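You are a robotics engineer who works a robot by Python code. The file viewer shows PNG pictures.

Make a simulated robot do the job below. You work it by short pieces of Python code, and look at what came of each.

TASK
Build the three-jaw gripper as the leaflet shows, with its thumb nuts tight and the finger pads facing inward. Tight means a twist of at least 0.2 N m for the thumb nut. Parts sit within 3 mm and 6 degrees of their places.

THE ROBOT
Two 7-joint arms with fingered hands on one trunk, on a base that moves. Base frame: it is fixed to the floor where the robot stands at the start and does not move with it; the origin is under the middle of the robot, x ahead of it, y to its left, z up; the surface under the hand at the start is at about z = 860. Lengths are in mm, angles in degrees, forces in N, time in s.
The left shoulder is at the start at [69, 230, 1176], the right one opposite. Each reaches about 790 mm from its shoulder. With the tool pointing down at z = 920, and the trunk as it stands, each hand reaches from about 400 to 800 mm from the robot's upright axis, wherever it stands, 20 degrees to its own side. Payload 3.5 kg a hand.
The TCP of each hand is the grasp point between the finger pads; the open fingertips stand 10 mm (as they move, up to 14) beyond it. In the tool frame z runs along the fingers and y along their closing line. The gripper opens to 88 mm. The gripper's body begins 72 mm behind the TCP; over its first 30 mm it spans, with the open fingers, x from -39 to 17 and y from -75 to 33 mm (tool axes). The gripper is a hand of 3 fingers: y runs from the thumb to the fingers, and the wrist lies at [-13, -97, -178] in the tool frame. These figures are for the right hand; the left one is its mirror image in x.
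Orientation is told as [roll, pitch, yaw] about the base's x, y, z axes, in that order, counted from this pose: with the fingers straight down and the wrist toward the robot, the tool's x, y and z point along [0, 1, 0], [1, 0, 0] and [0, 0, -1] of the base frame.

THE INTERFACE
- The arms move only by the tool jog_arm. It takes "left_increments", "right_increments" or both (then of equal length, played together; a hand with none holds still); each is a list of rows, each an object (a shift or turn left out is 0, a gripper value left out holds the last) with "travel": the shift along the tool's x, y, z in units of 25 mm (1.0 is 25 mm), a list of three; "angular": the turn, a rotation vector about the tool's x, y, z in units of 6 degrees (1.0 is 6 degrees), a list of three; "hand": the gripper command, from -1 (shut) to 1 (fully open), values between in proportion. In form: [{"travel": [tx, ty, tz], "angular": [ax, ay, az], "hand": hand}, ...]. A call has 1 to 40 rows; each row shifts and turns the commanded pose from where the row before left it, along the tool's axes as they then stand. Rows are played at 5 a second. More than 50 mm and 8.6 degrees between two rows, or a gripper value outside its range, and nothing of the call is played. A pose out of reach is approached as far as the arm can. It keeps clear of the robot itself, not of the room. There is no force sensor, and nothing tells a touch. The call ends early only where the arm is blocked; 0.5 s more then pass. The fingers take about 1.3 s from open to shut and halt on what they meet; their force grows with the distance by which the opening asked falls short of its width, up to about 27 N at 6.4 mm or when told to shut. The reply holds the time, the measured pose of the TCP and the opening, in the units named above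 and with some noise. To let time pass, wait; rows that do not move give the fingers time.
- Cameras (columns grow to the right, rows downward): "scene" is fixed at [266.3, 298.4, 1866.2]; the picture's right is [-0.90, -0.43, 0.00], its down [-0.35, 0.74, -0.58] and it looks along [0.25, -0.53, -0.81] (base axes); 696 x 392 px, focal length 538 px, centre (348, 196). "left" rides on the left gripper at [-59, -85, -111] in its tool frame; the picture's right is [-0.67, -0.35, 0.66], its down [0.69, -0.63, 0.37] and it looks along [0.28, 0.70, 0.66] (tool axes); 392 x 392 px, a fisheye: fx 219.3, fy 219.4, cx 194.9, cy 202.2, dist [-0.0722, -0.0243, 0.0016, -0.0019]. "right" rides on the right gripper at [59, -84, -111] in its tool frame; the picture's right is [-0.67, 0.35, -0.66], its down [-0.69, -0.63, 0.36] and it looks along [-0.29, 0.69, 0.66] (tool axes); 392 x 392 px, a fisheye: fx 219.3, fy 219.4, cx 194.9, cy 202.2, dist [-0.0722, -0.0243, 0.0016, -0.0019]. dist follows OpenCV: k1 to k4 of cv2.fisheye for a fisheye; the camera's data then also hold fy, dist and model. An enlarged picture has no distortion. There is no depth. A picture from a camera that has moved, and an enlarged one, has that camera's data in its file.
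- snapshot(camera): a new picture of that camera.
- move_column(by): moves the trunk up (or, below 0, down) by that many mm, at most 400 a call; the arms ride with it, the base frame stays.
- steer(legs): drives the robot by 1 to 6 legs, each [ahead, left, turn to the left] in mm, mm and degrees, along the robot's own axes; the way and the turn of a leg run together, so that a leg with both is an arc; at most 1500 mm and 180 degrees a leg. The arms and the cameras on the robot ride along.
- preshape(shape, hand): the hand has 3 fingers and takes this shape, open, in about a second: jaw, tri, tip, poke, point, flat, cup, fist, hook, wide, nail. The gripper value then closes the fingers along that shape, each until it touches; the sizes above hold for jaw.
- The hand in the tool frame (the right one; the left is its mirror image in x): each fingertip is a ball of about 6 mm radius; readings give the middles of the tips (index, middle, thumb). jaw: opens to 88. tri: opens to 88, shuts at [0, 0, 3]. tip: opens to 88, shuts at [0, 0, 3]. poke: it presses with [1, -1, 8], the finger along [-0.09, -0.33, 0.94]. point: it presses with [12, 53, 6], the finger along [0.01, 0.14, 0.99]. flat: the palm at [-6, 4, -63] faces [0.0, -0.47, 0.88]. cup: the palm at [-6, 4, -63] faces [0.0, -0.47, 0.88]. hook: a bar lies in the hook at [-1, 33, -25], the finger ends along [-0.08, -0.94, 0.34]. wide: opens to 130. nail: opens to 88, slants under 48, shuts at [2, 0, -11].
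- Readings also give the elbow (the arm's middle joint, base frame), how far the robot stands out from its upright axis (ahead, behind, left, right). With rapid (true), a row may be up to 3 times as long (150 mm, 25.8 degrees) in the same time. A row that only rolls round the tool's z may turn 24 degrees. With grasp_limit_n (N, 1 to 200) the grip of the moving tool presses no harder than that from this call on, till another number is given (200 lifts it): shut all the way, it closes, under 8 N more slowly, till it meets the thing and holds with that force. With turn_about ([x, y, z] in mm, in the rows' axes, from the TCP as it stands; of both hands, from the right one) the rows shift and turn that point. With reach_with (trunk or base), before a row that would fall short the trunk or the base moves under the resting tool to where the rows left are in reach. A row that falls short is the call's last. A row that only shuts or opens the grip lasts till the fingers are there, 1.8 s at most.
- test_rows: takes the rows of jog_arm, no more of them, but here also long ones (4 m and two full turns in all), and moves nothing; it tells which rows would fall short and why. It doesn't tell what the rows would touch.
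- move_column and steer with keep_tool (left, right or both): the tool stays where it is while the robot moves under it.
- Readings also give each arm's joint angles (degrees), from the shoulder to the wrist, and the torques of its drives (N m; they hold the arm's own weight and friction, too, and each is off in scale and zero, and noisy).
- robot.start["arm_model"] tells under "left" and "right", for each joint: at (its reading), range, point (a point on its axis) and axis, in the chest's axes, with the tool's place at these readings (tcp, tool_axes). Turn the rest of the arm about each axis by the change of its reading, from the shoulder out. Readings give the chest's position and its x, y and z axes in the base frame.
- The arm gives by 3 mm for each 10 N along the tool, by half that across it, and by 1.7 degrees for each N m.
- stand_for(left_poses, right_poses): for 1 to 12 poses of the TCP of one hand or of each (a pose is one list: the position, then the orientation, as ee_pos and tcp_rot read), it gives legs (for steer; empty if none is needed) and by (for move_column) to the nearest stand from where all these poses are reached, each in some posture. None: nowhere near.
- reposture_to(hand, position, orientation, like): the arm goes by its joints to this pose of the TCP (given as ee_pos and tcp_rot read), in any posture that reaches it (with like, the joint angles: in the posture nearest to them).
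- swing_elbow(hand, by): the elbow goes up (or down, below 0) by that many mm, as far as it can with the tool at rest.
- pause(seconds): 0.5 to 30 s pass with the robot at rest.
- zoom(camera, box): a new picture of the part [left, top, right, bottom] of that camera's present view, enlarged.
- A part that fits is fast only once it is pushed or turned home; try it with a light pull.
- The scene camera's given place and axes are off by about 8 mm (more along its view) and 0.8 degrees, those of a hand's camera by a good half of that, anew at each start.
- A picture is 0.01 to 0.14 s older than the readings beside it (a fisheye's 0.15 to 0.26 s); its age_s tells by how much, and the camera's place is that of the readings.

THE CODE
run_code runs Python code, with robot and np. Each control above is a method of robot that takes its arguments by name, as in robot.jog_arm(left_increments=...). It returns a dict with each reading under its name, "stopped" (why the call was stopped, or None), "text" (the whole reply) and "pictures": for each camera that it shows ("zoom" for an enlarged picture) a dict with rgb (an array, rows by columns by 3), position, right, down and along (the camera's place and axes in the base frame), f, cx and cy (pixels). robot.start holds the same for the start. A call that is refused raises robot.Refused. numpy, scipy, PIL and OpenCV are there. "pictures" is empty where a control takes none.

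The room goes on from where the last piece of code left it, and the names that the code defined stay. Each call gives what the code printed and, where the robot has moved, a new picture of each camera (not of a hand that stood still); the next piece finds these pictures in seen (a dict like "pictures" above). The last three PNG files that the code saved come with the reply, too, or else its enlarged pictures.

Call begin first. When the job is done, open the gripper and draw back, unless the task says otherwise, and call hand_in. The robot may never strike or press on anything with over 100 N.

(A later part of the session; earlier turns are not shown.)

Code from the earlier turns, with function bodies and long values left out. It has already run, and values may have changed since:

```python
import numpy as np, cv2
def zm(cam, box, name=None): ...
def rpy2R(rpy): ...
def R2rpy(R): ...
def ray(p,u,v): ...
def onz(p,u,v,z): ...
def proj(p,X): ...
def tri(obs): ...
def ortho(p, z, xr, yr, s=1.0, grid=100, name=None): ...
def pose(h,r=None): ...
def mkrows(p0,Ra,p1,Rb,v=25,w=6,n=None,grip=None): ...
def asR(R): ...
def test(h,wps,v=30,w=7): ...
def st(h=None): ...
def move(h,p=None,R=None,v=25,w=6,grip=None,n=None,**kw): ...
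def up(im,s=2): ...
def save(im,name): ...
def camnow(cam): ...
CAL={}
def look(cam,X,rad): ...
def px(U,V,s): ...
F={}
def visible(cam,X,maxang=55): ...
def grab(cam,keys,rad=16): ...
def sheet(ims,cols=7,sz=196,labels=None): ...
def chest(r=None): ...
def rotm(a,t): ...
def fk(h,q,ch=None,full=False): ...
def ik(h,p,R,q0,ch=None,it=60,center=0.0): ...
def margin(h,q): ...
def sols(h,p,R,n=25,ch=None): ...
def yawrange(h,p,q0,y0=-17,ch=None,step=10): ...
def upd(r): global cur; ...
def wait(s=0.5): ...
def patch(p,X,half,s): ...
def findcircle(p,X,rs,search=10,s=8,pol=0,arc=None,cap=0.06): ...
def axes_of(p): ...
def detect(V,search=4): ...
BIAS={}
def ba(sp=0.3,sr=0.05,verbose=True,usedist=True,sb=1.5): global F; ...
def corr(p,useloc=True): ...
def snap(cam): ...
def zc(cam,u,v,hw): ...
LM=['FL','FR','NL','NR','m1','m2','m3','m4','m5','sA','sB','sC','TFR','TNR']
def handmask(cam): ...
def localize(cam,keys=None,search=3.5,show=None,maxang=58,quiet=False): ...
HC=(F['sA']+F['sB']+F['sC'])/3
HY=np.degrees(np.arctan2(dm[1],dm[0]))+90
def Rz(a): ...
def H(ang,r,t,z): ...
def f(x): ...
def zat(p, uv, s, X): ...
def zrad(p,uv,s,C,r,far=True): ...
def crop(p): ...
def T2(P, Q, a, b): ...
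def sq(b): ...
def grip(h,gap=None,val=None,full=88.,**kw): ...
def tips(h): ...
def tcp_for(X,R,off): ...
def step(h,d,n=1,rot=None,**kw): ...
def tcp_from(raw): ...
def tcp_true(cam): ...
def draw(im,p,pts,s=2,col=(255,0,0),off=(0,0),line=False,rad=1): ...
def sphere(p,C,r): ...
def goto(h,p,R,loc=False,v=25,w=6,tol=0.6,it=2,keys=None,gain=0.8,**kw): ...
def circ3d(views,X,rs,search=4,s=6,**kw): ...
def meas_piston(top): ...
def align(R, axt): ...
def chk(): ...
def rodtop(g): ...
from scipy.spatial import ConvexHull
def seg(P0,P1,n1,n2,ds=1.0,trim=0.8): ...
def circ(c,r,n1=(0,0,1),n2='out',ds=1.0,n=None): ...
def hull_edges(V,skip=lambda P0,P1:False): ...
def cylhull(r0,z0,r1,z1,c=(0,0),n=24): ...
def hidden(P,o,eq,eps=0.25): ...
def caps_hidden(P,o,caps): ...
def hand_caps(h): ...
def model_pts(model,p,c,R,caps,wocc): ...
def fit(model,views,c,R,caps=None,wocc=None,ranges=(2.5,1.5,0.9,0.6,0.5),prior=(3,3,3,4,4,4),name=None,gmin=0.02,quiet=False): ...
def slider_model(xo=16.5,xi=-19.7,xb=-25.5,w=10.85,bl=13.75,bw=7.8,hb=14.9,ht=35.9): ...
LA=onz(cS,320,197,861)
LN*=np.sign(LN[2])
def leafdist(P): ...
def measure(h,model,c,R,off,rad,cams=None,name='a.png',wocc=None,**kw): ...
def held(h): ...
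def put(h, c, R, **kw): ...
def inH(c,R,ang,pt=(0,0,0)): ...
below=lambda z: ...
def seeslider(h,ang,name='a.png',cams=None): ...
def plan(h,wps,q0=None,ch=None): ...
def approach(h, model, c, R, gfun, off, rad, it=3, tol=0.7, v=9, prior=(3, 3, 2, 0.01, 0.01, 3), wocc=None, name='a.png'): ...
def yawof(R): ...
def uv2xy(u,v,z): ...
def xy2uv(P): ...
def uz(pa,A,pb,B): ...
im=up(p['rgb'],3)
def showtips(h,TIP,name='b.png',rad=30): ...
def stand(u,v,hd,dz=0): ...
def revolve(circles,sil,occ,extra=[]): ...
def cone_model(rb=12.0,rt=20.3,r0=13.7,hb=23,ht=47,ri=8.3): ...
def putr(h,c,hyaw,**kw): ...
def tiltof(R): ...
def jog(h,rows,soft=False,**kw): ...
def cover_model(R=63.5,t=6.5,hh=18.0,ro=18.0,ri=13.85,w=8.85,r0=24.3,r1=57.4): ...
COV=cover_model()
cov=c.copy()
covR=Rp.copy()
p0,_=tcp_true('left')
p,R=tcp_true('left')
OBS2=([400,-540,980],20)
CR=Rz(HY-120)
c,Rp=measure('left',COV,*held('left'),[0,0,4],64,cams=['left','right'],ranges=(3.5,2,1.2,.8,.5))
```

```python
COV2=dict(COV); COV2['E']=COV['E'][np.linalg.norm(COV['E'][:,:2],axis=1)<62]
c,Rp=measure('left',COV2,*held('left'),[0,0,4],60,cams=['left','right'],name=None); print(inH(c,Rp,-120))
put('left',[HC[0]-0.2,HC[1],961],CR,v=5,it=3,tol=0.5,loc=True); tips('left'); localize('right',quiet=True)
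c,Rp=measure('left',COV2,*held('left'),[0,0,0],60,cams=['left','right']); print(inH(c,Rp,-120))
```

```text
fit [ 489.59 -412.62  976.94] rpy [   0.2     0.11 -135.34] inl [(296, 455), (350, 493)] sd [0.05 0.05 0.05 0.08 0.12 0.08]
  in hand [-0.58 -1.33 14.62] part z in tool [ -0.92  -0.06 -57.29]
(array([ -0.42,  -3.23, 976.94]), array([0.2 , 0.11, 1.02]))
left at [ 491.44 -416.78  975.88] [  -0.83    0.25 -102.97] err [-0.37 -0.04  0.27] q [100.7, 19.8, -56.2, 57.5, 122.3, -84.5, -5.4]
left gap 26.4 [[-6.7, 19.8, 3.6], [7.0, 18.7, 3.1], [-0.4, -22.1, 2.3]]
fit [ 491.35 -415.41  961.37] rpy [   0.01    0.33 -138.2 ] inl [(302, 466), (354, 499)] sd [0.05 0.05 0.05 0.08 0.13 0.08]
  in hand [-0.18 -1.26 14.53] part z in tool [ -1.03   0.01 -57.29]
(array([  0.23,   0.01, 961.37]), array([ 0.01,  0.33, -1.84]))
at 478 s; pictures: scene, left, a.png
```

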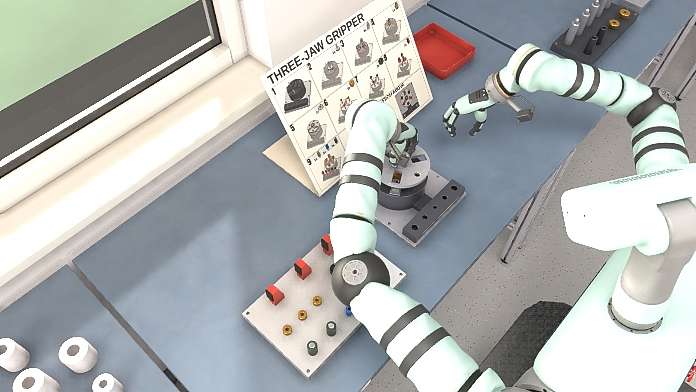

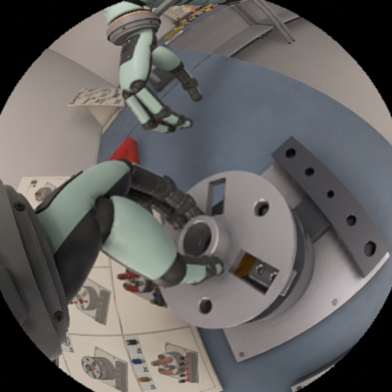

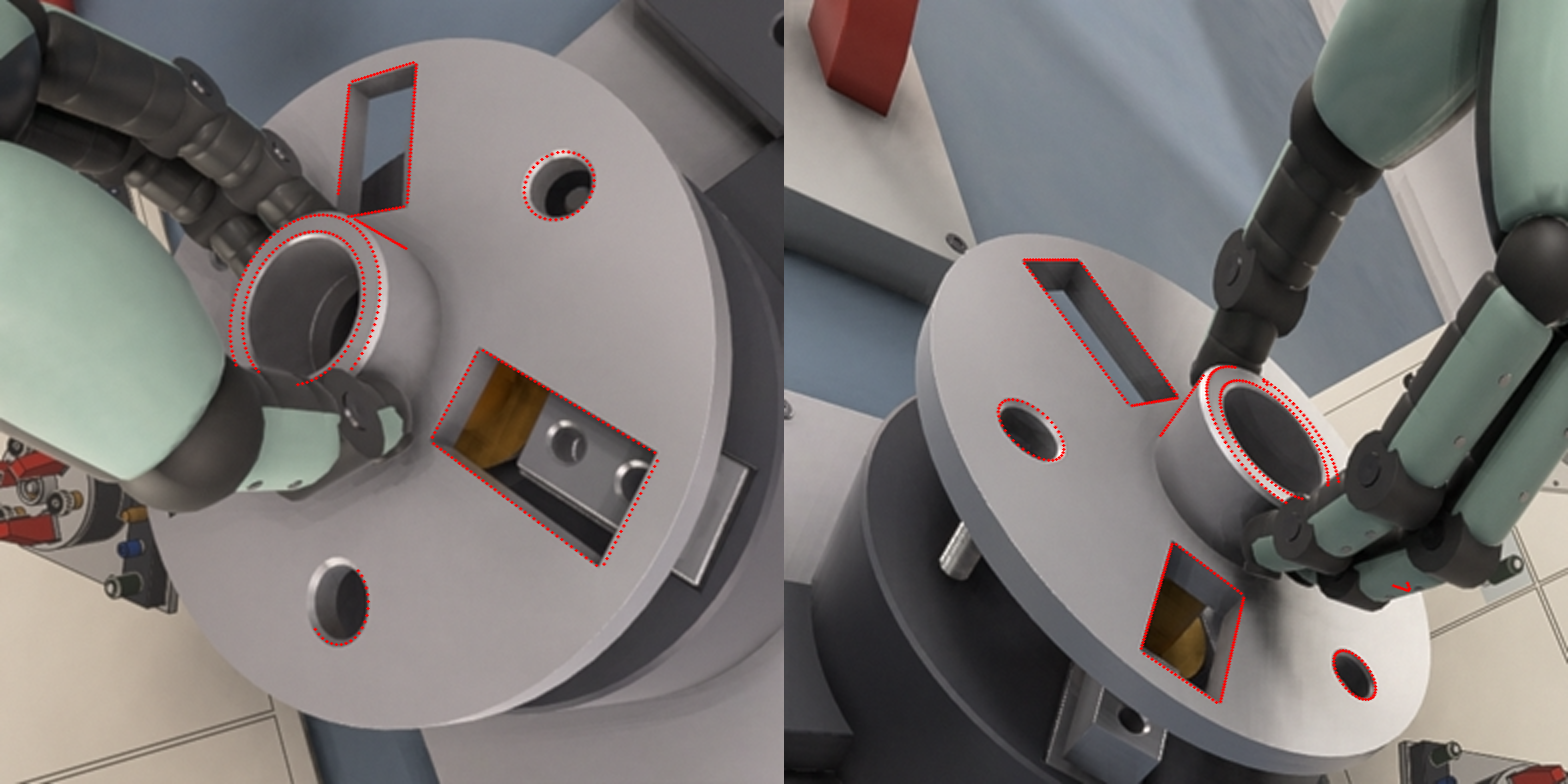

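```python
put('left',[HC[0]-0.3,HC[1],956],CR,v=3,it=1,loc=True); localize('right',quiet=True)
c,Rp=measure('left',COV2,*held('left'),[0,0,0],60,cams=['left','right'],name=None); v,e_=inH(c,Rp,-120); print(v,e_)
step('left',[HC[0]-0.4-c[0],HC[1]+0.1-c[1],946-c[2]],n=5,rot=[0,0,-e_[2]]); wait(); localize('left',quiet=True); localize('right',quiet=True); tips('left')
c,Rp=measure('left',COV2,*held('left'),[0,0,0],60,cams=['left','right']); v,e_=inH(c,Rp,-120); print(v,e_)
```

```text
left at [ 492.67 -417.61  970.57] [  -1.19   -0.17 -101.17] err [ 1.26 -1.05  0.05] q [99.9, 20.0, -56.6, 58.3, 120.9, -82.9, -4.1]
fit [ 492.46 -416.35  956.02] rpy [  -0.08   -0.17 -136.43] inl [(305, 464), (350, 496)] sd [0.05 0.05 0.05 0.09 0.13 0.08]
  in hand [-0.14 -1.24 14.55] part z in tool [ -1.03   0.08 -57.29]
[  0.08   1.45 956.02] [-0.08 -0.17 -0.06]
left gap 25.9 [[-8.2, 18.8, 2.6], [7.0, 18.7, 3.1], [0.6, -21.6, 3.4]]
fit [ 491.67 -415.99  945.92] rpy [  -0.51   -0.42 -139.26] inl [(301, 463), (359, 495)] sd [0.05 0.05 0.05 0.09 0.12 0.08]
  in hand [-0.01 -1.14 14.53] part z in tool [ -0.57   0.09 -57.3 ]
[  0.4    0.64 945.92] [-0.51 -0.42 -2.89]
at 481 s; pictures: scene, left, a.png
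```

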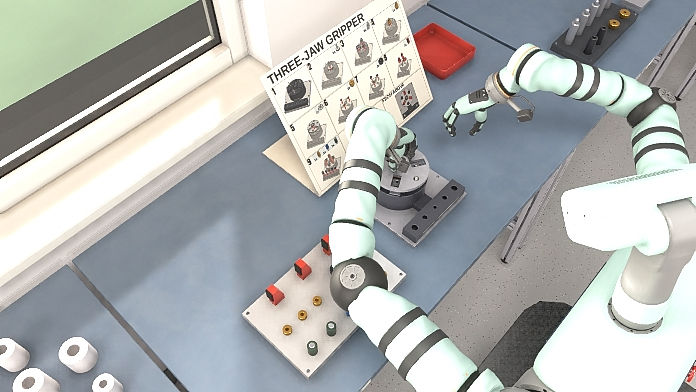

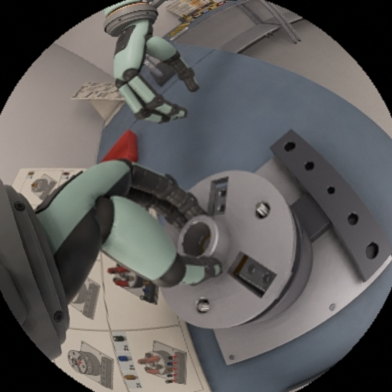

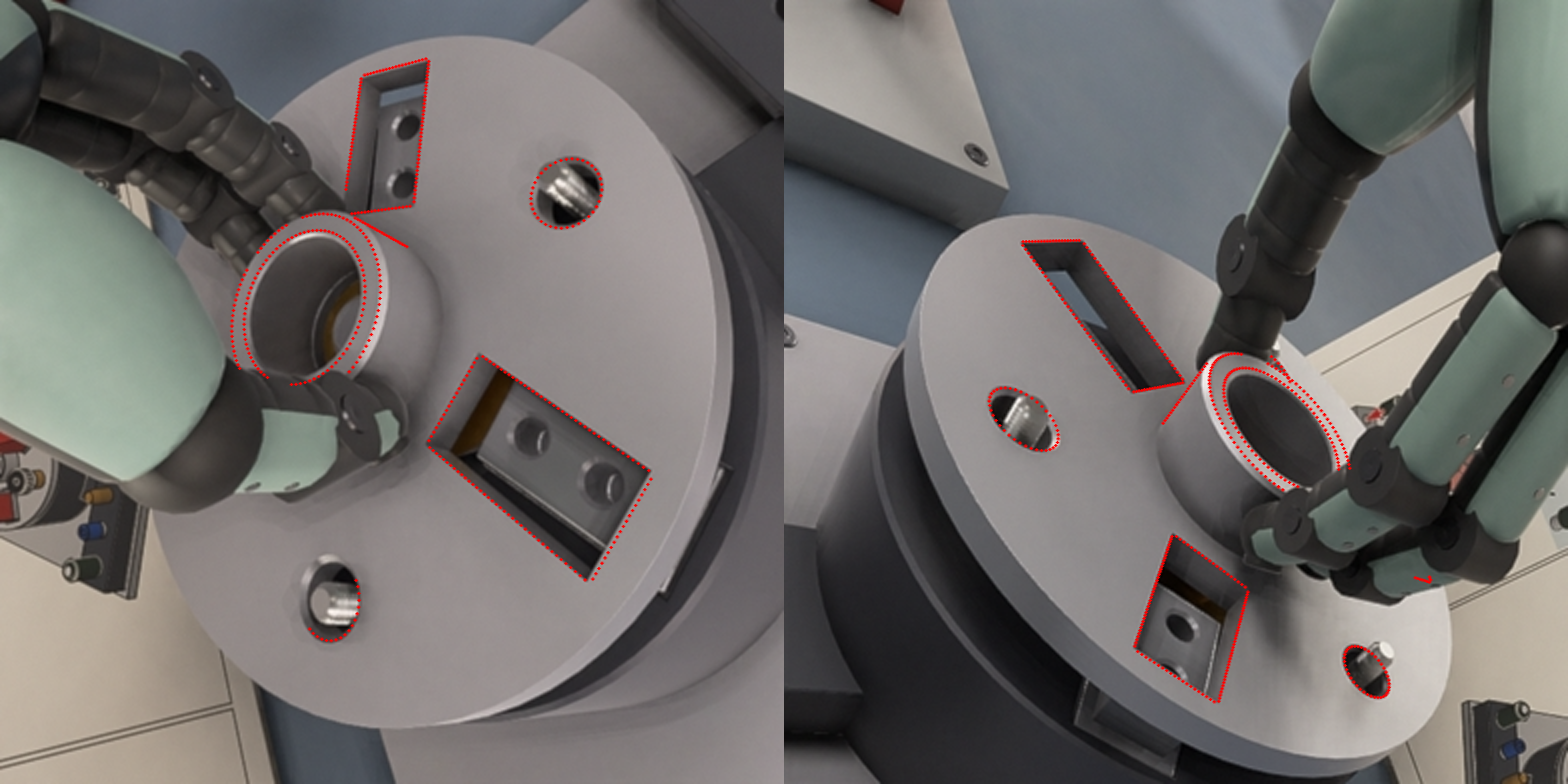

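```python
for i in range(3):
    step('left',[0.6*(HC[0]-0.4-c[0]),0.6*(HC[1]+0.1-c[1]),-0.6],n=1,rot=[0,0,-e_[2]]); localize('left',quiet=True)
    c,Rp=measure('left',COV2,*held('left'),[0,0,0],60,cams=['left'],name=None); v,e_=inH(c,Rp,-120); print(v,e_)
    if abs(e_[2])<0.7: break
if abs(e_[2])<0.7:
    step('left',[0,0,939.5-c[2]],n=2,rot=[0,0,-e_[2]]); wait(); localize('left',quiet=True); localize('right',quiet=True); tips('left')
    c,Rp=measure('left',COV2,*held('left'),[0,0,0],60,cams=['left','right']); v,e_=inH(c,Rp,-120); print(v,e_)
```

```text
fit [ 492.25 -414.87  946.11] rpy [  -0.23    0.4  -135.88] inl [(338, 468)] sd [0.07 0.18 0.21 0.18 0.22 0.09]
  in hand [-0.05 -1.14 14.55] part z in tool [ -1.02   0.75 -57.29]
[ -0.79   0.24 946.11] [-0.23  0.4   0.48]
left gap 26.1 [[-8.2, 18.8, 2.6], [7.0, 18.7, 3.1], [0.4, -22.4, 2.6]]
fit [ 491.2  -415.45  939.47] rpy [   0.92    0.33 -135.49] inl [(319, 474), (344, 498)] sd [0.05 0.05 0.06 0.1  0.14 0.08]
  in hand [-0.27 -1.17 14.48] part z in tool [ -1.95   0.01 -57.27]
[  0.37  -0.07 939.47] [0.92 0.33 0.87]
at 483 s; pictures: scene, left, a.png
```

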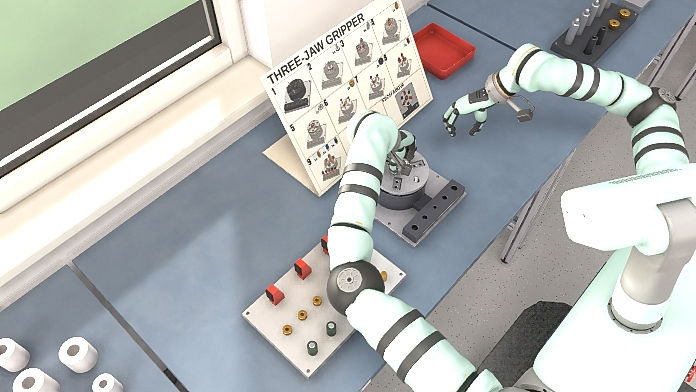

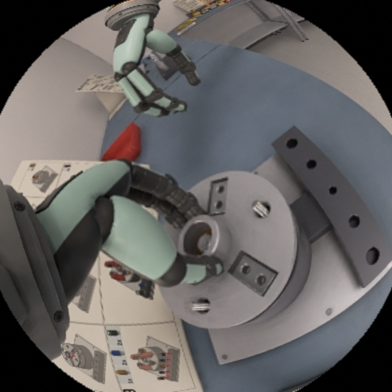

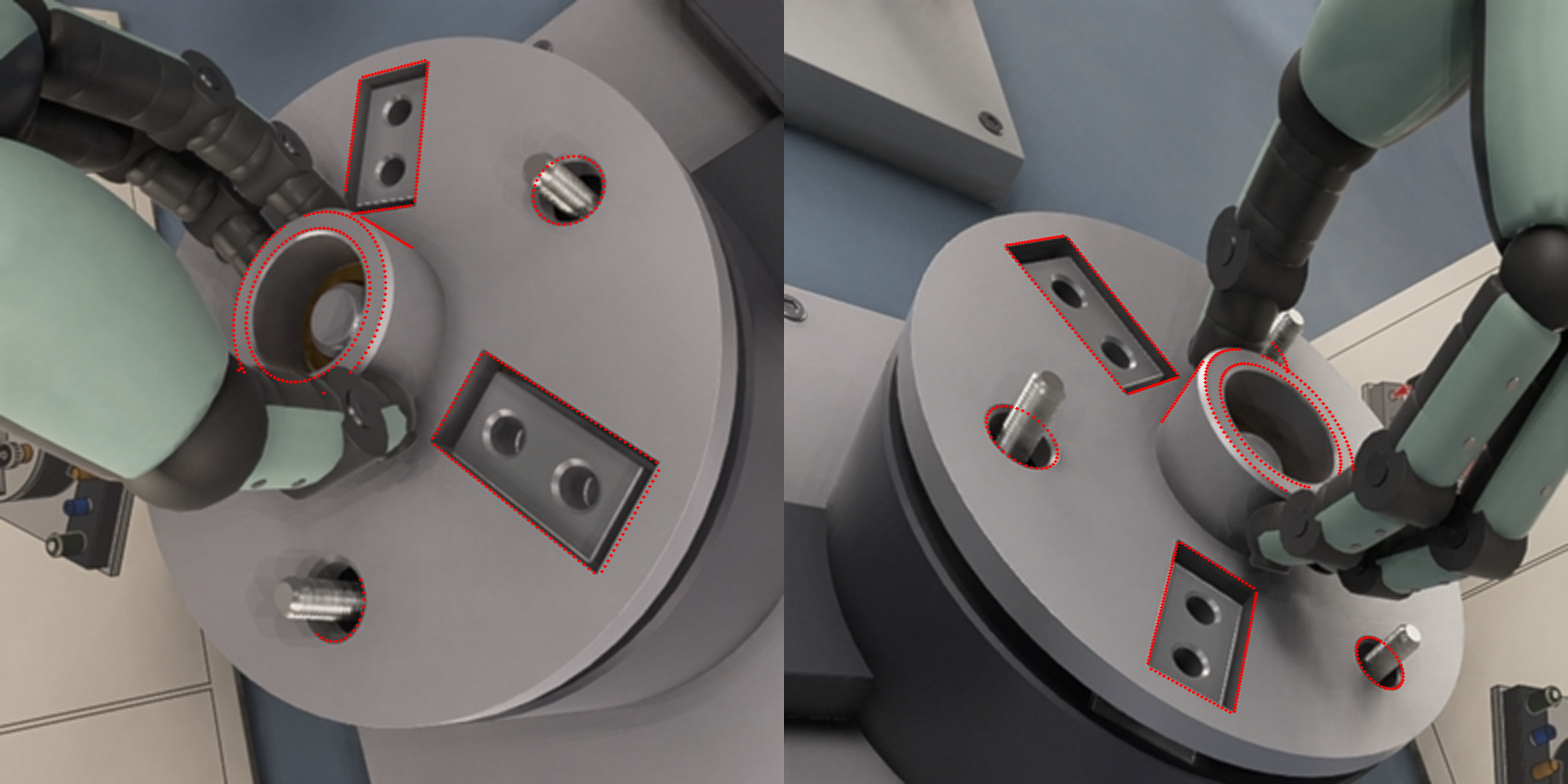

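```python
step('left',[HC[0]-c[0],HC[1]-c[1],-8],n=4,rot=[0,0,-e_[2]]); wait(); localize('left',quiet=True); localize('right',quiet=True)
c,Rp=measure('left',COV2,*held('left'),[0,0,0],60,cams=['left','right'],name=None); v,e_=inH(c,Rp,-120); print(v,e_)
step('left',[0.7*(HC[0]-c[0]),0.7*(HC[1]-c[1]),928.8-c[2]],n=2,rot=[0,0,-e_[2]]); wait(); localize('left',quiet=True); localize('right',quiet=True); tips('left')
c,Rp=measure('left',COV2,*held('left'),[0,0,0],60,cams=['left','right']); v,e_=inH(c,Rp,-120); print(v,e_)
```

```text
fit [ 490.59 -414.06  930.78] rpy [   0.22   -0.42 -136.11] inl [(222, 460), (288, 517)] sd [0.06 0.06 0.06 0.12 0.13 0.09]
  in hand [-0.27 -1.19 14.28] part z in tool [ -1.12  -0.32 -57.29]
[ -0.15  -1.5  930.78] [ 0.22 -0.42  0.25]
left gap 23.7 [[-6.8, 15.8, 2.8], [8.1, 18.0, 2.8], [-1.1, -19.3, 2.5]]
fit [ 491.61 -415.01  930.57] rpy [   0.16    0.1  -135.52] inl [(248, 431), (266, 466)] sd [0.05 0.06 0.07 0.12 0.14 0.08]
  in hand [-0.29 -1.3  14.86] part z in tool [ -1.33   0.34 -57.28]
[ -0.23  -0.1  930.57] [0.16 0.1  0.85]
at 485 s; pictures: scene, left, a.png
```

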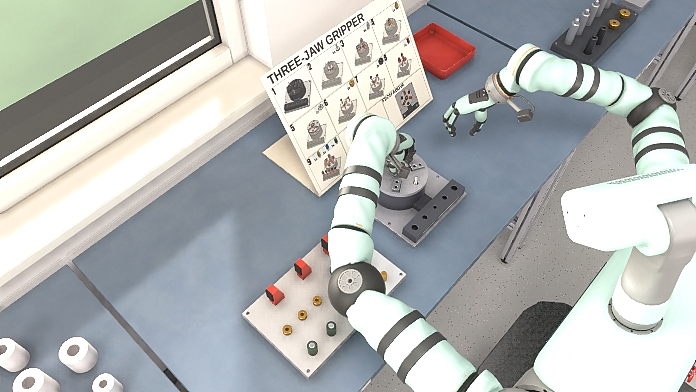

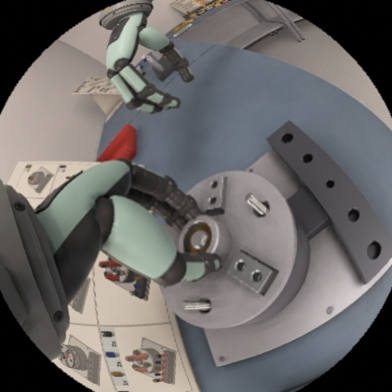

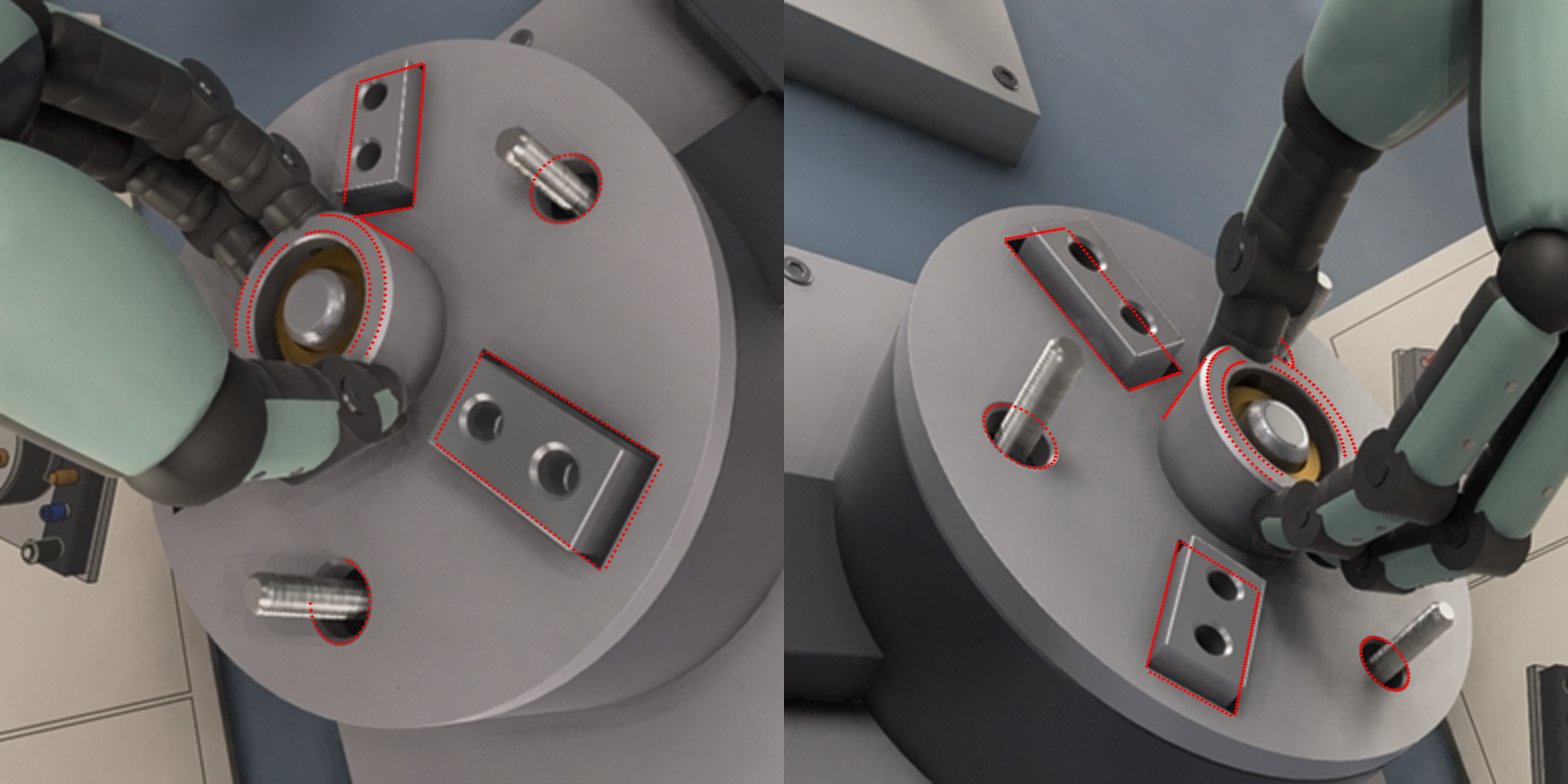

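```python
grip('left',42); step('left',[0,0,60],n=5); goto('left',[500,-250,1030],-70,it=1,loc=True); localize('right',quiet=True)
def bosses_occ(W,o):
    out=np.zeros(len(W),bool)
    for an in (0,120,-120):
        Q=Rz(HY+an); c0=H(an,41.1,0,936.7); eq=np.unique(ConvexHull([(x,y,z) for x in (14.3,-14.3) for y in (8.3,-8.3) for z in (0.3,-10)]).equations.round(5),axis=0)
        out|=hidden((W-c0)@Q,Q.T@(o-c0),eq,eps=0)
    return out
X=[HC[0],HC[1],928]
vs=[look('right',X,66),look('left',X,66)]
c,Rp=fit(COV2,vs,[HC[0],HC[1],930.4],CR,caps=hand_caps('left'),wocc=bosses_occ,name='a.png'); print(inH(c,Rp,-120))
save(np.hstack([up(look('right',H(-150,62,0,922),22)['rgb']),up(look('left',H(150,62,0,922),22)['rgb'])]),'b.png')
```

```text
left gap 42.4 [[-6.8, 27.3, 2.9], [7.8, 26.8, 4.0], [-0.2, -28.3, 2.7]]
left at [ 500.1  -247.33 1028.78] [  0.14  -0.08 -70.38] err [ 0.1   2.67 -1.22] q [98.6, 57.6, -59.5, 103.6, 112.5, -79.0, 39.6]
fit [ 490.13 -415.21  930.68] rpy [   0.02   -0.04 -136.85] inl [(323, 522), (322, 493)] sd [0.04 0.04 0.04 0.09 0.08 0.06]
(array([  0.98,  -0.98, 930.68]), array([ 0.02, -0.04, -0.48]))
at 492 s; pictures: scene, left, a.png, b.png
```

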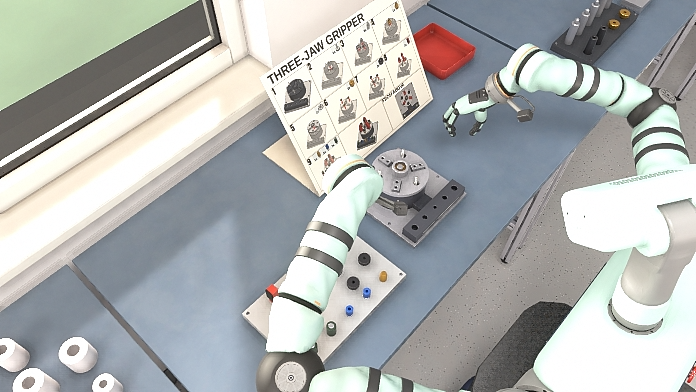

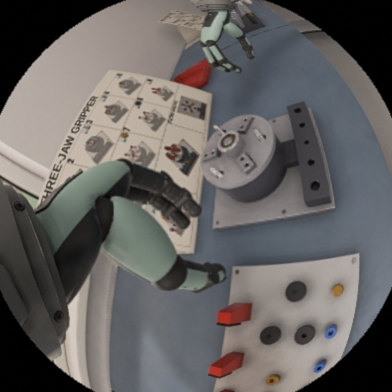

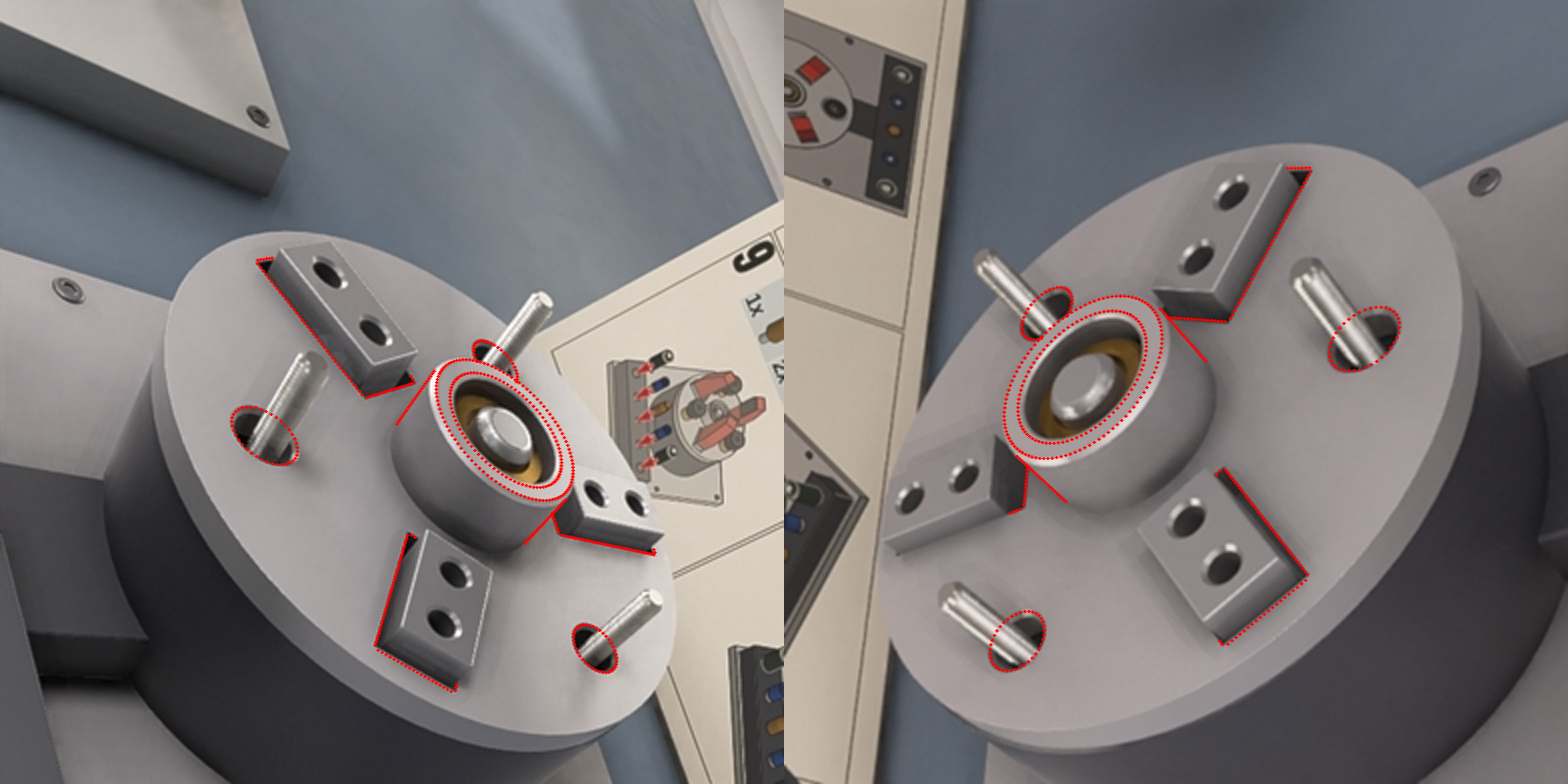

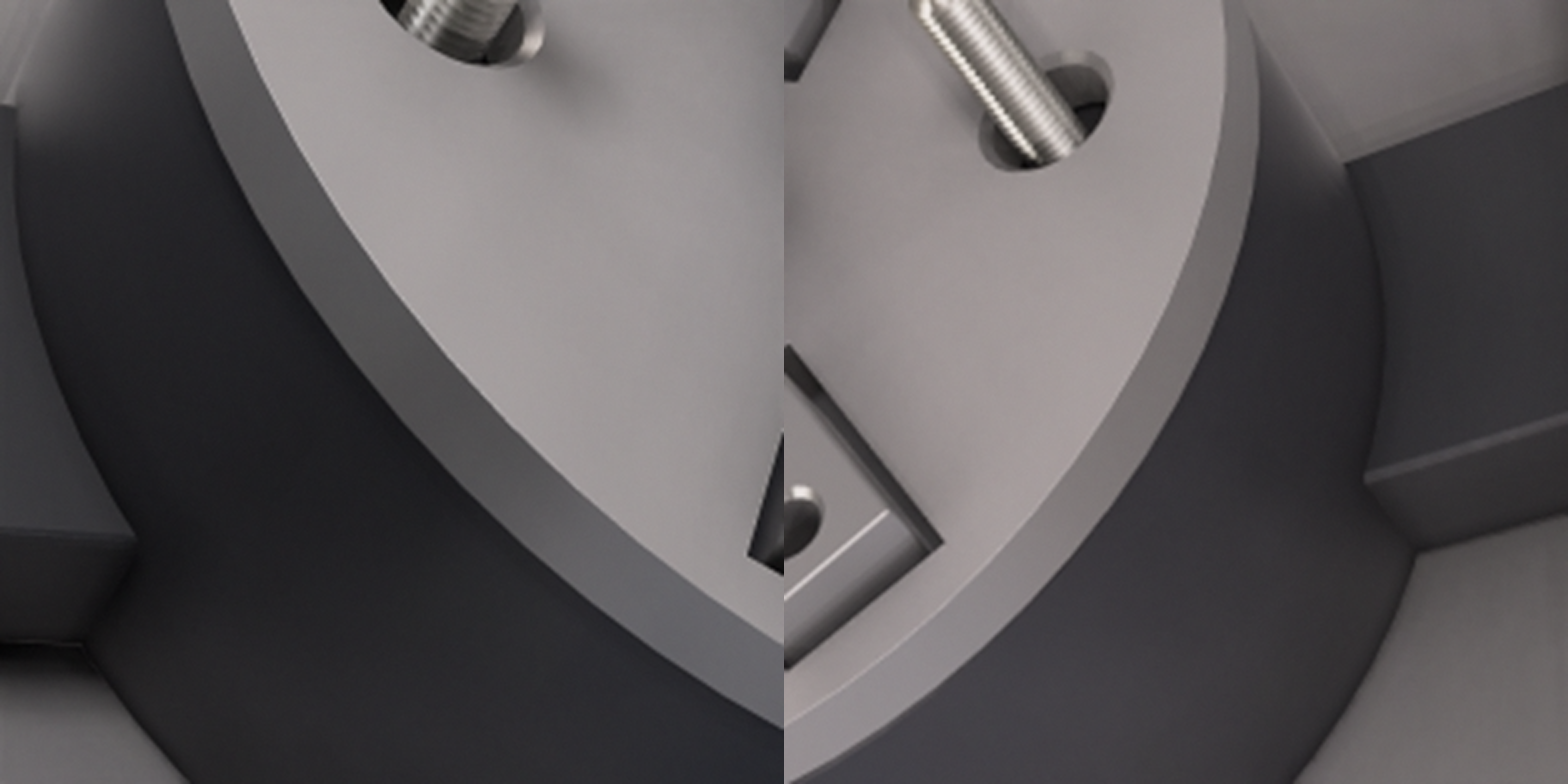

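```python
pb=look('right',H(-150,62,0,922),22)
for zz in [921.5,922.5,923.5,924.5]:
    pts=np.array([c+Rz(t)@[63.5,0,zz-c[2]] for t in np.arange(0,360,2)])
    if zz==921.5: im=up(pb['rgb'],2); draw(im,pb,np.array([c+Rz(t)@[63.5,0,0] for t in np.arange(0,360,2)]),2,(0,255,0))
    if zz in(922.5,924.5): draw(im,pb,pts,2,(255,0,0) if zz==922.5 else (0,128,255))
save(im,'c.png')
TK=['TFL','TFR','TNL','TNR','FL','NL','m1','m2']
F['TFL']=F['TFR']+(F['TNL']-F['TNR']); F['TFL'][2]=F['TNL'][2]=878.95
TV=[];ims=[];lab=[]
for p_,R_ in [([520,-130,1030],-60),([560,-20,1040],-20),([520,40,1030],-50),([590,-110,1040],10)]:
    goto('left',p_,R_,it=1); wait(); V=grab('left',TK,rad=10); i_,l_=detect(V,search=5); ims+=i_; lab+=l_
V=grab('scene',['TFL','TNL','TNR','TFR'],rad=12); i_,l_=detect(V,search=5); ims+=i_; lab+=l_
save(sheet(ims,cols=10,sz=130,labels=lab),'a.png')
```

```text
left at [ 519.26 -131.59 1031.8 ] [  0.08   0.2  -59.84] err [-0.74 -1.59  1.8 ] q [92.1, 77.8, -55.9, 113.5, 116.1, -77.6, 39.9]
left at [ 562.41  -18.73 1038.33] [ -0.5    0.12 -19.92] err [ 2.41  1.27 -1.67] q [92.9, 92.3, -60.2, 117.1, 106.8, -84.9, 73.9]
left at [ 519.4    38.28 1029.62] [  0.17  -0.22 -50.27] err [-0.6  -1.72 -0.38] q [81.9, 110.1, -57.1, 118.5, 129.6, -64.1, 15.9]
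left at [ 591.02 -108.16 1041.62] [-0.   -0.07 10.23] err [1.02 1.84 1.62] q [110.7, 67.7, -76.1, 104.6, 109.0, -112.9, 124.2]
at 502 s; pictures: scene, left, c.png, a.png
```

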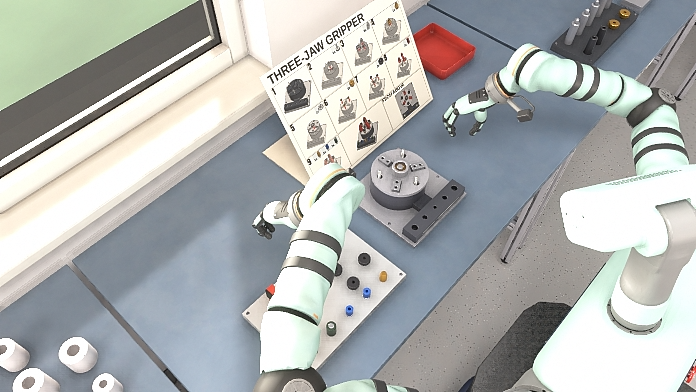

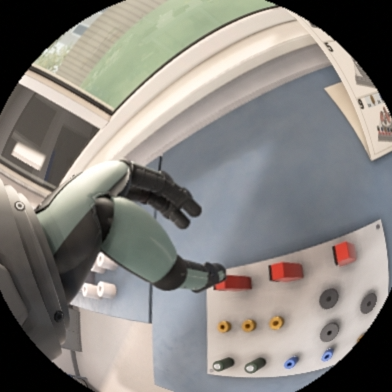

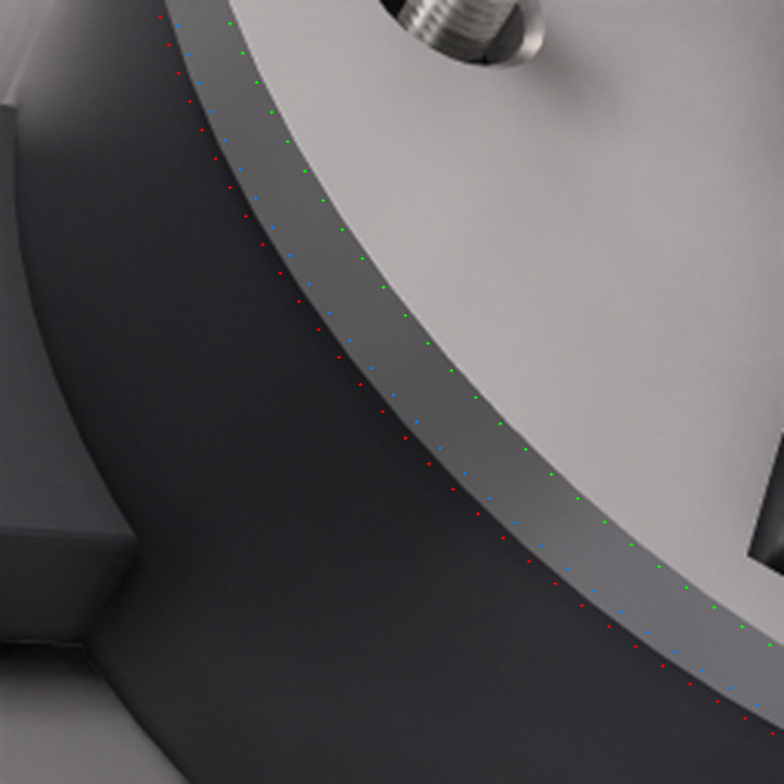

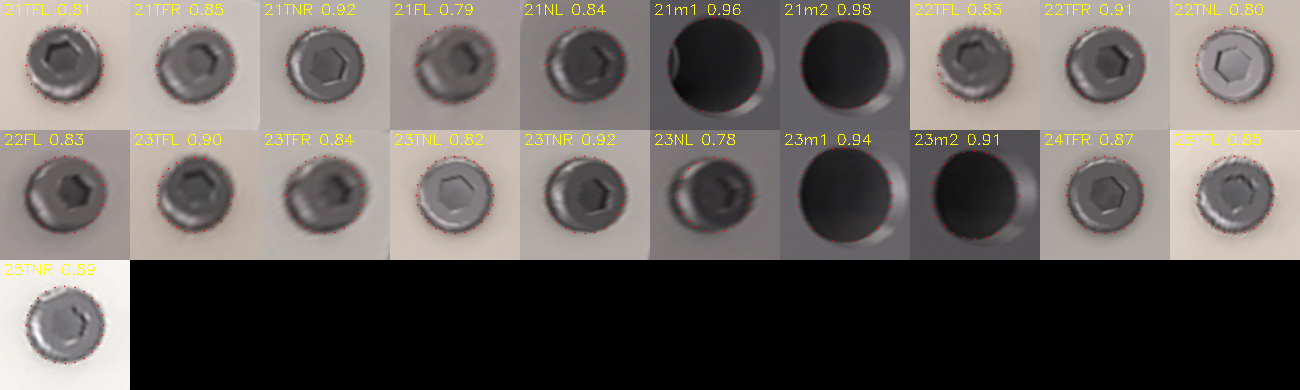

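```python
DIST=[('m1','m5',140,0.1),('NL','NR',174,0.1),('FL','FR',174,0.1)]
Fold={k:v.copy() for k,v in F.items()}; CALold={k:v.copy() for k,v in CAL.items()}; BIASold=BIAS['left'].copy()
ba(verbose=False)
for k in ['TFL','TFR','TNL','TNR','sC','m3']: print(k,F[k],F[k]-Fold[k])
Fnew={k:v.copy() for k,v in F.items()}; CALnew={k:v.copy() for k,v in CAL.items()}
```

```text
left [ 0.01  0.06 -0.49] [ 0.85  1.59 -2.47] sd [0.03 0.03 0.03 0.31 0.25 0.31]
right [-0.68 -0.28 -0.3 ] [ 0.43 -1.27 10.83] sd [0.04 0.03 0.03 0.28 0.23 0.3 ]
scene [-0.14 -0.31 -0.91] [-3.44 -5.71 18.76] sd [0.06 0.06 0.04 1.21 1.21 0.66]
rms 0.08539831458629658 view offs rms [0.81 0.65 0.57 1.05 1.21 1.29] bias [-2.01  0.78  1.25] [0.27 0.26 0.53] cost 130.26500834099753 [np.float64(140.07), np.float64(174.07), np.float64(174.01)]
TFL [628.89  -4.96 878.48] [-1.09 -0.12 -0.47]
TFR [ 554.98 -258.47  878.65] [-0.04  0.4  -0.29]
TNL [471.6   41.12 878.51] [-1.21 -0.29 -0.44]
TNR [ 397.47 -212.48  878.75] [-0.37  0.14 -0.22]
sC [ 447.36 -402.22  951.73] [ 0.03  0.02 -0.07]
m3 [ 392.63 -386.17  893.61] [-0.04 -0.05 -0.09]
at 502 s; pictures: none, as the robot has not moved
```

```python
HC=(F['sA']+F['sB']+F['sC'])/3; dm=F['m5']-F['m1']; HY=np.degrees(np.arctan2(dm[1],dm[0]))+90; print(HC,HY)
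LM=LM+['TFL','TNL']
goto('left',[560,90,1000],-65,it=1,loc=True)
cS=corr(camnow('scene'))
TP=dict(red1=(274,293,905),red2=(302,267,905),red3=(329,243,905),sp1=(287,329,888),sp2=(302,314,888),sp3=(317,300,888),nut1=(336,269,895),nut2=(353,282,895),nut3=(364,258,895),gr1=(313,345,905),gr2=(331,326,905),bl1=(350,309,897),bl2=(367,291,897),sil=(383,274,897))
TP={k:onz(cS,*v) for k,v in TP.items()}
for k,v in TP.items(): print(k,v)
PS={k:look('scene',v-[0,0,4],32 if k[0]=='r' else 22) for k,v in TP.items()}
PL={k:look('left',v-[0,0,4],32 if k[0]=='r' else 20) for k,v in TP.items()}
save(sheet([crop(p) for p in PS.values()],5,300,list(PS)),'a.png'); save(sheet([p['rgb'] for p in PL.values()],5,300,list(PL)),'b.png')
```

```text
[ 491.61 -415.16  951.6 ] -16.270449799501577
left at [559.59  90.85 998.64] [  0.24   0.01 -65.22] err [-0.41  0.85 -1.36] q [73.3, 106.8, -57.3, 101.3, 147.5, -68.9, -19.7]
red1 [596.5  -54.43 905.  ]
red2 [ 575.61 -127.17  905.  ]
red3 [ 553.01 -199.56  905.  ]
sp1 [542.84  -8.13 888.  ]
sp2 [532.17 -46.67 888.  ]
sp3 [520.14 -84.72 888.  ]
nut1 [ 515.88 -157.68  895.  ]
nut2 [ 473.03 -147.02  895.  ]
nut3 [ 476.45 -204.98  895.  ]
gr1 [480.95   2.43 905.  ]
gr2 [468.27 -43.96 905.  ]
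bl1 [453.05 -92.78 897.  ]
bl2 [ 439.89 -140.87  897.  ]
sil [ 427.04 -188.16  897.  ]
at 506 s; pictures: scene, left, a.png, b.png
```

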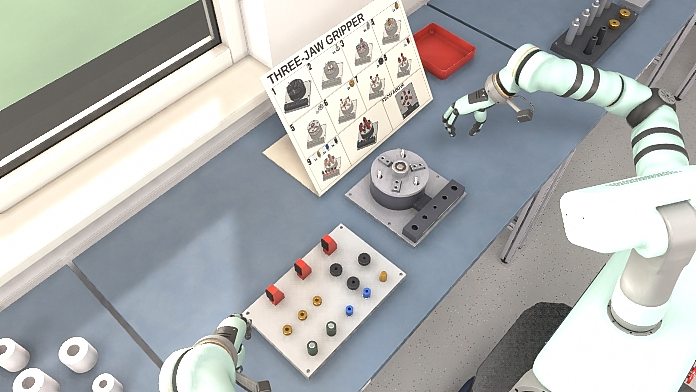

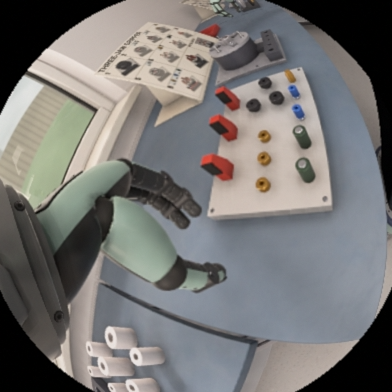

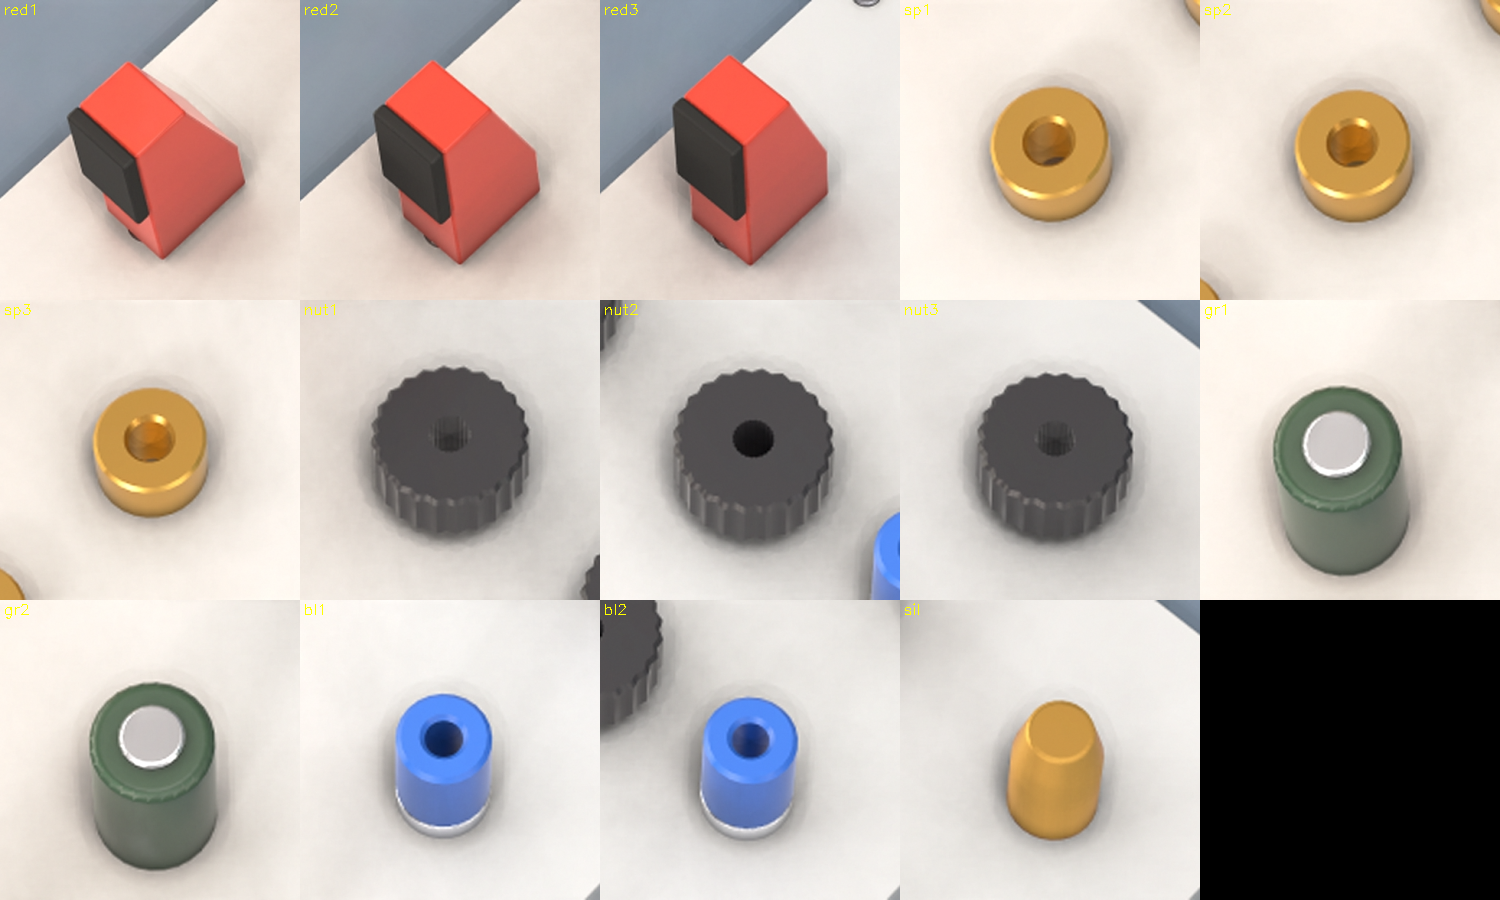

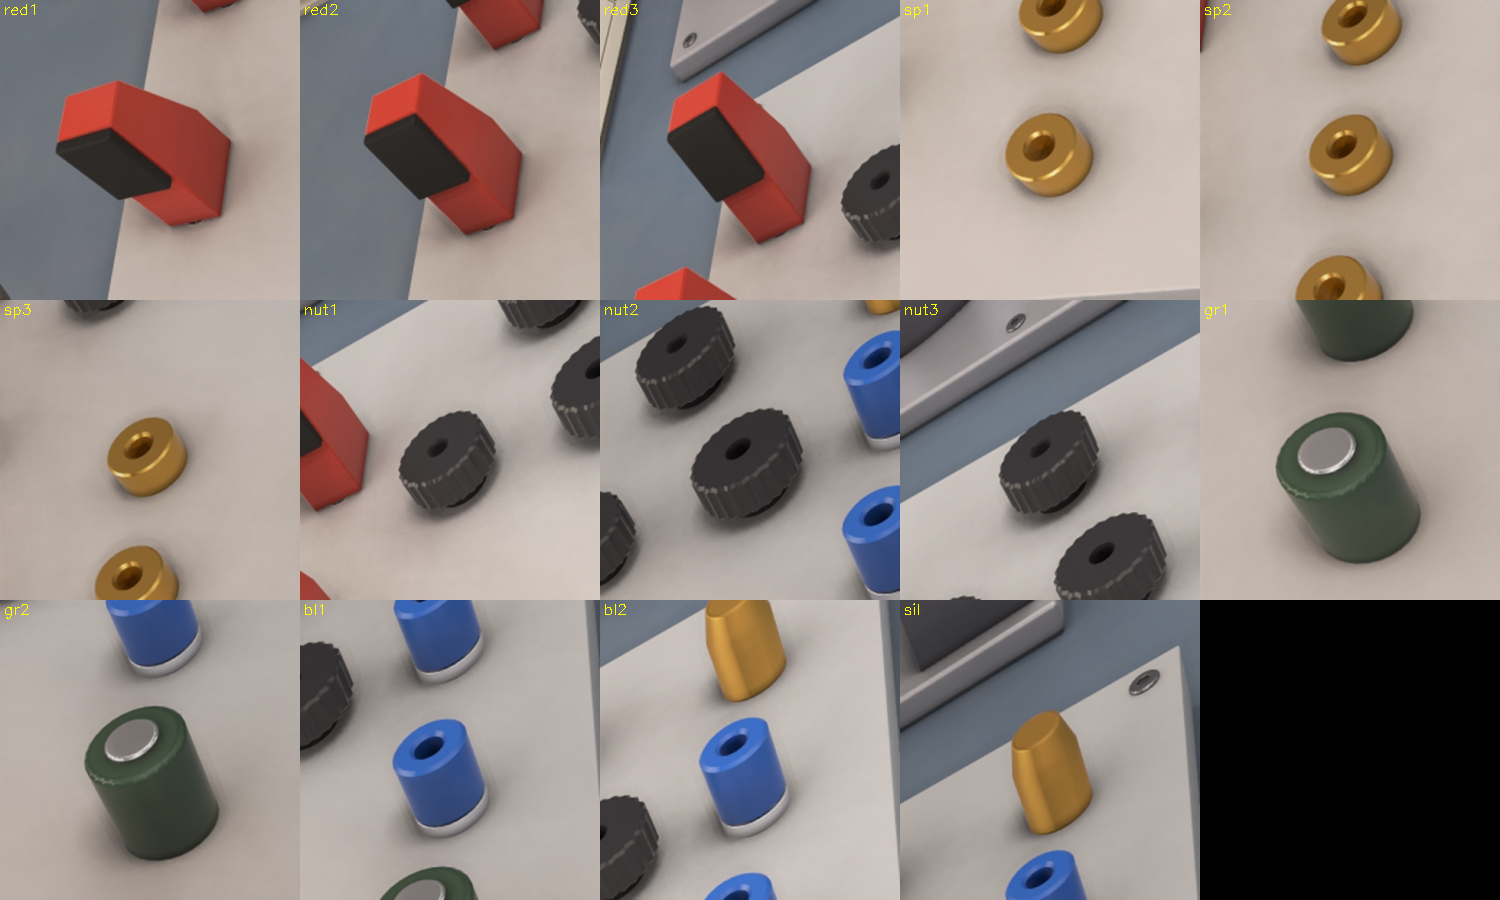

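```python
def sh2(k,U,V,scene):  # sheet pixel -> picture pixel
    j=list(TP).index(k); u=(U-(j%5)*300+0.5)*392/300-0.5; v=(V-(j//5)*300+0.5)*392/300-0.5
    return (u+152,v) if scene else (u,v)
pk=dict(sp1=((1049,141),(1039,147)),sp2=((1352,142),(1340,145)),sp3=((149,438),(138,445)),nut1=((450,434),(437,447)),nut2=((753,438),(737,449)),nut3=((1055,439),(1040,450)),gr1=((1336,442),(1326,450)),gr2=((152,735),(131,739)),bl1=((443,738),(429,747)),bl2=((749,739),(733,744)),sil=((1060,730),(1036,730)))
for k,(s_,l_) in pk.items():
    X,res=tri([(PS[k],*sh2(k,*s_,True)),(PL[k],*sh2(k,*l_,False))]); TP[k]=X; print(k,X,res)
def leafpt(u,v):
    o,d=ray(cS,u,v); return o+d*((LA-o)@LN)/(d@LN)
ims=[]
for uv in [(352,83),(381,61),(405,42),(319,154),(327,147),(336,140)]:
    ims.append(look('right',leafpt(*uv),17)['rgb'])
save(sheet(ims,3,450),'a.png')
save(np.hstack([up(look('right',leafpt(346,108),45)['rgb']),up(look('right',leafpt(367,132),55)['rgb'])]),'b.png')
```

```text
sp1 [543.02  -8.47 886.78] [0.13 0.13]
sp2 [531.71 -46.7  887.66] [0.2 0.2]
sp3 [520.22 -84.94 888.07] [0.03 0.03]
nut1 [ 516.57 -158.97  894.09] [0.16 0.16]
nut2 [ 473.08 -147.93  893.76] [0.09 0.09]
nut3 [ 476.29 -206.25  893.  ] [0.15 0.15]
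gr1 [481.82   4.17 907.51] [0.09 0.09]
gr2 [467.68 -43.92 907.63] [0.06 0.06]
bl1 [453.61 -91.62 899.19] [0.09 0.09]
bl2 [ 439.66 -139.58  899.4 ] [0.12 0.12]
sil [ 425.52 -187.87  901.65] [0.16 0.16]
at 506 s; pictures: a.png, b.png
```

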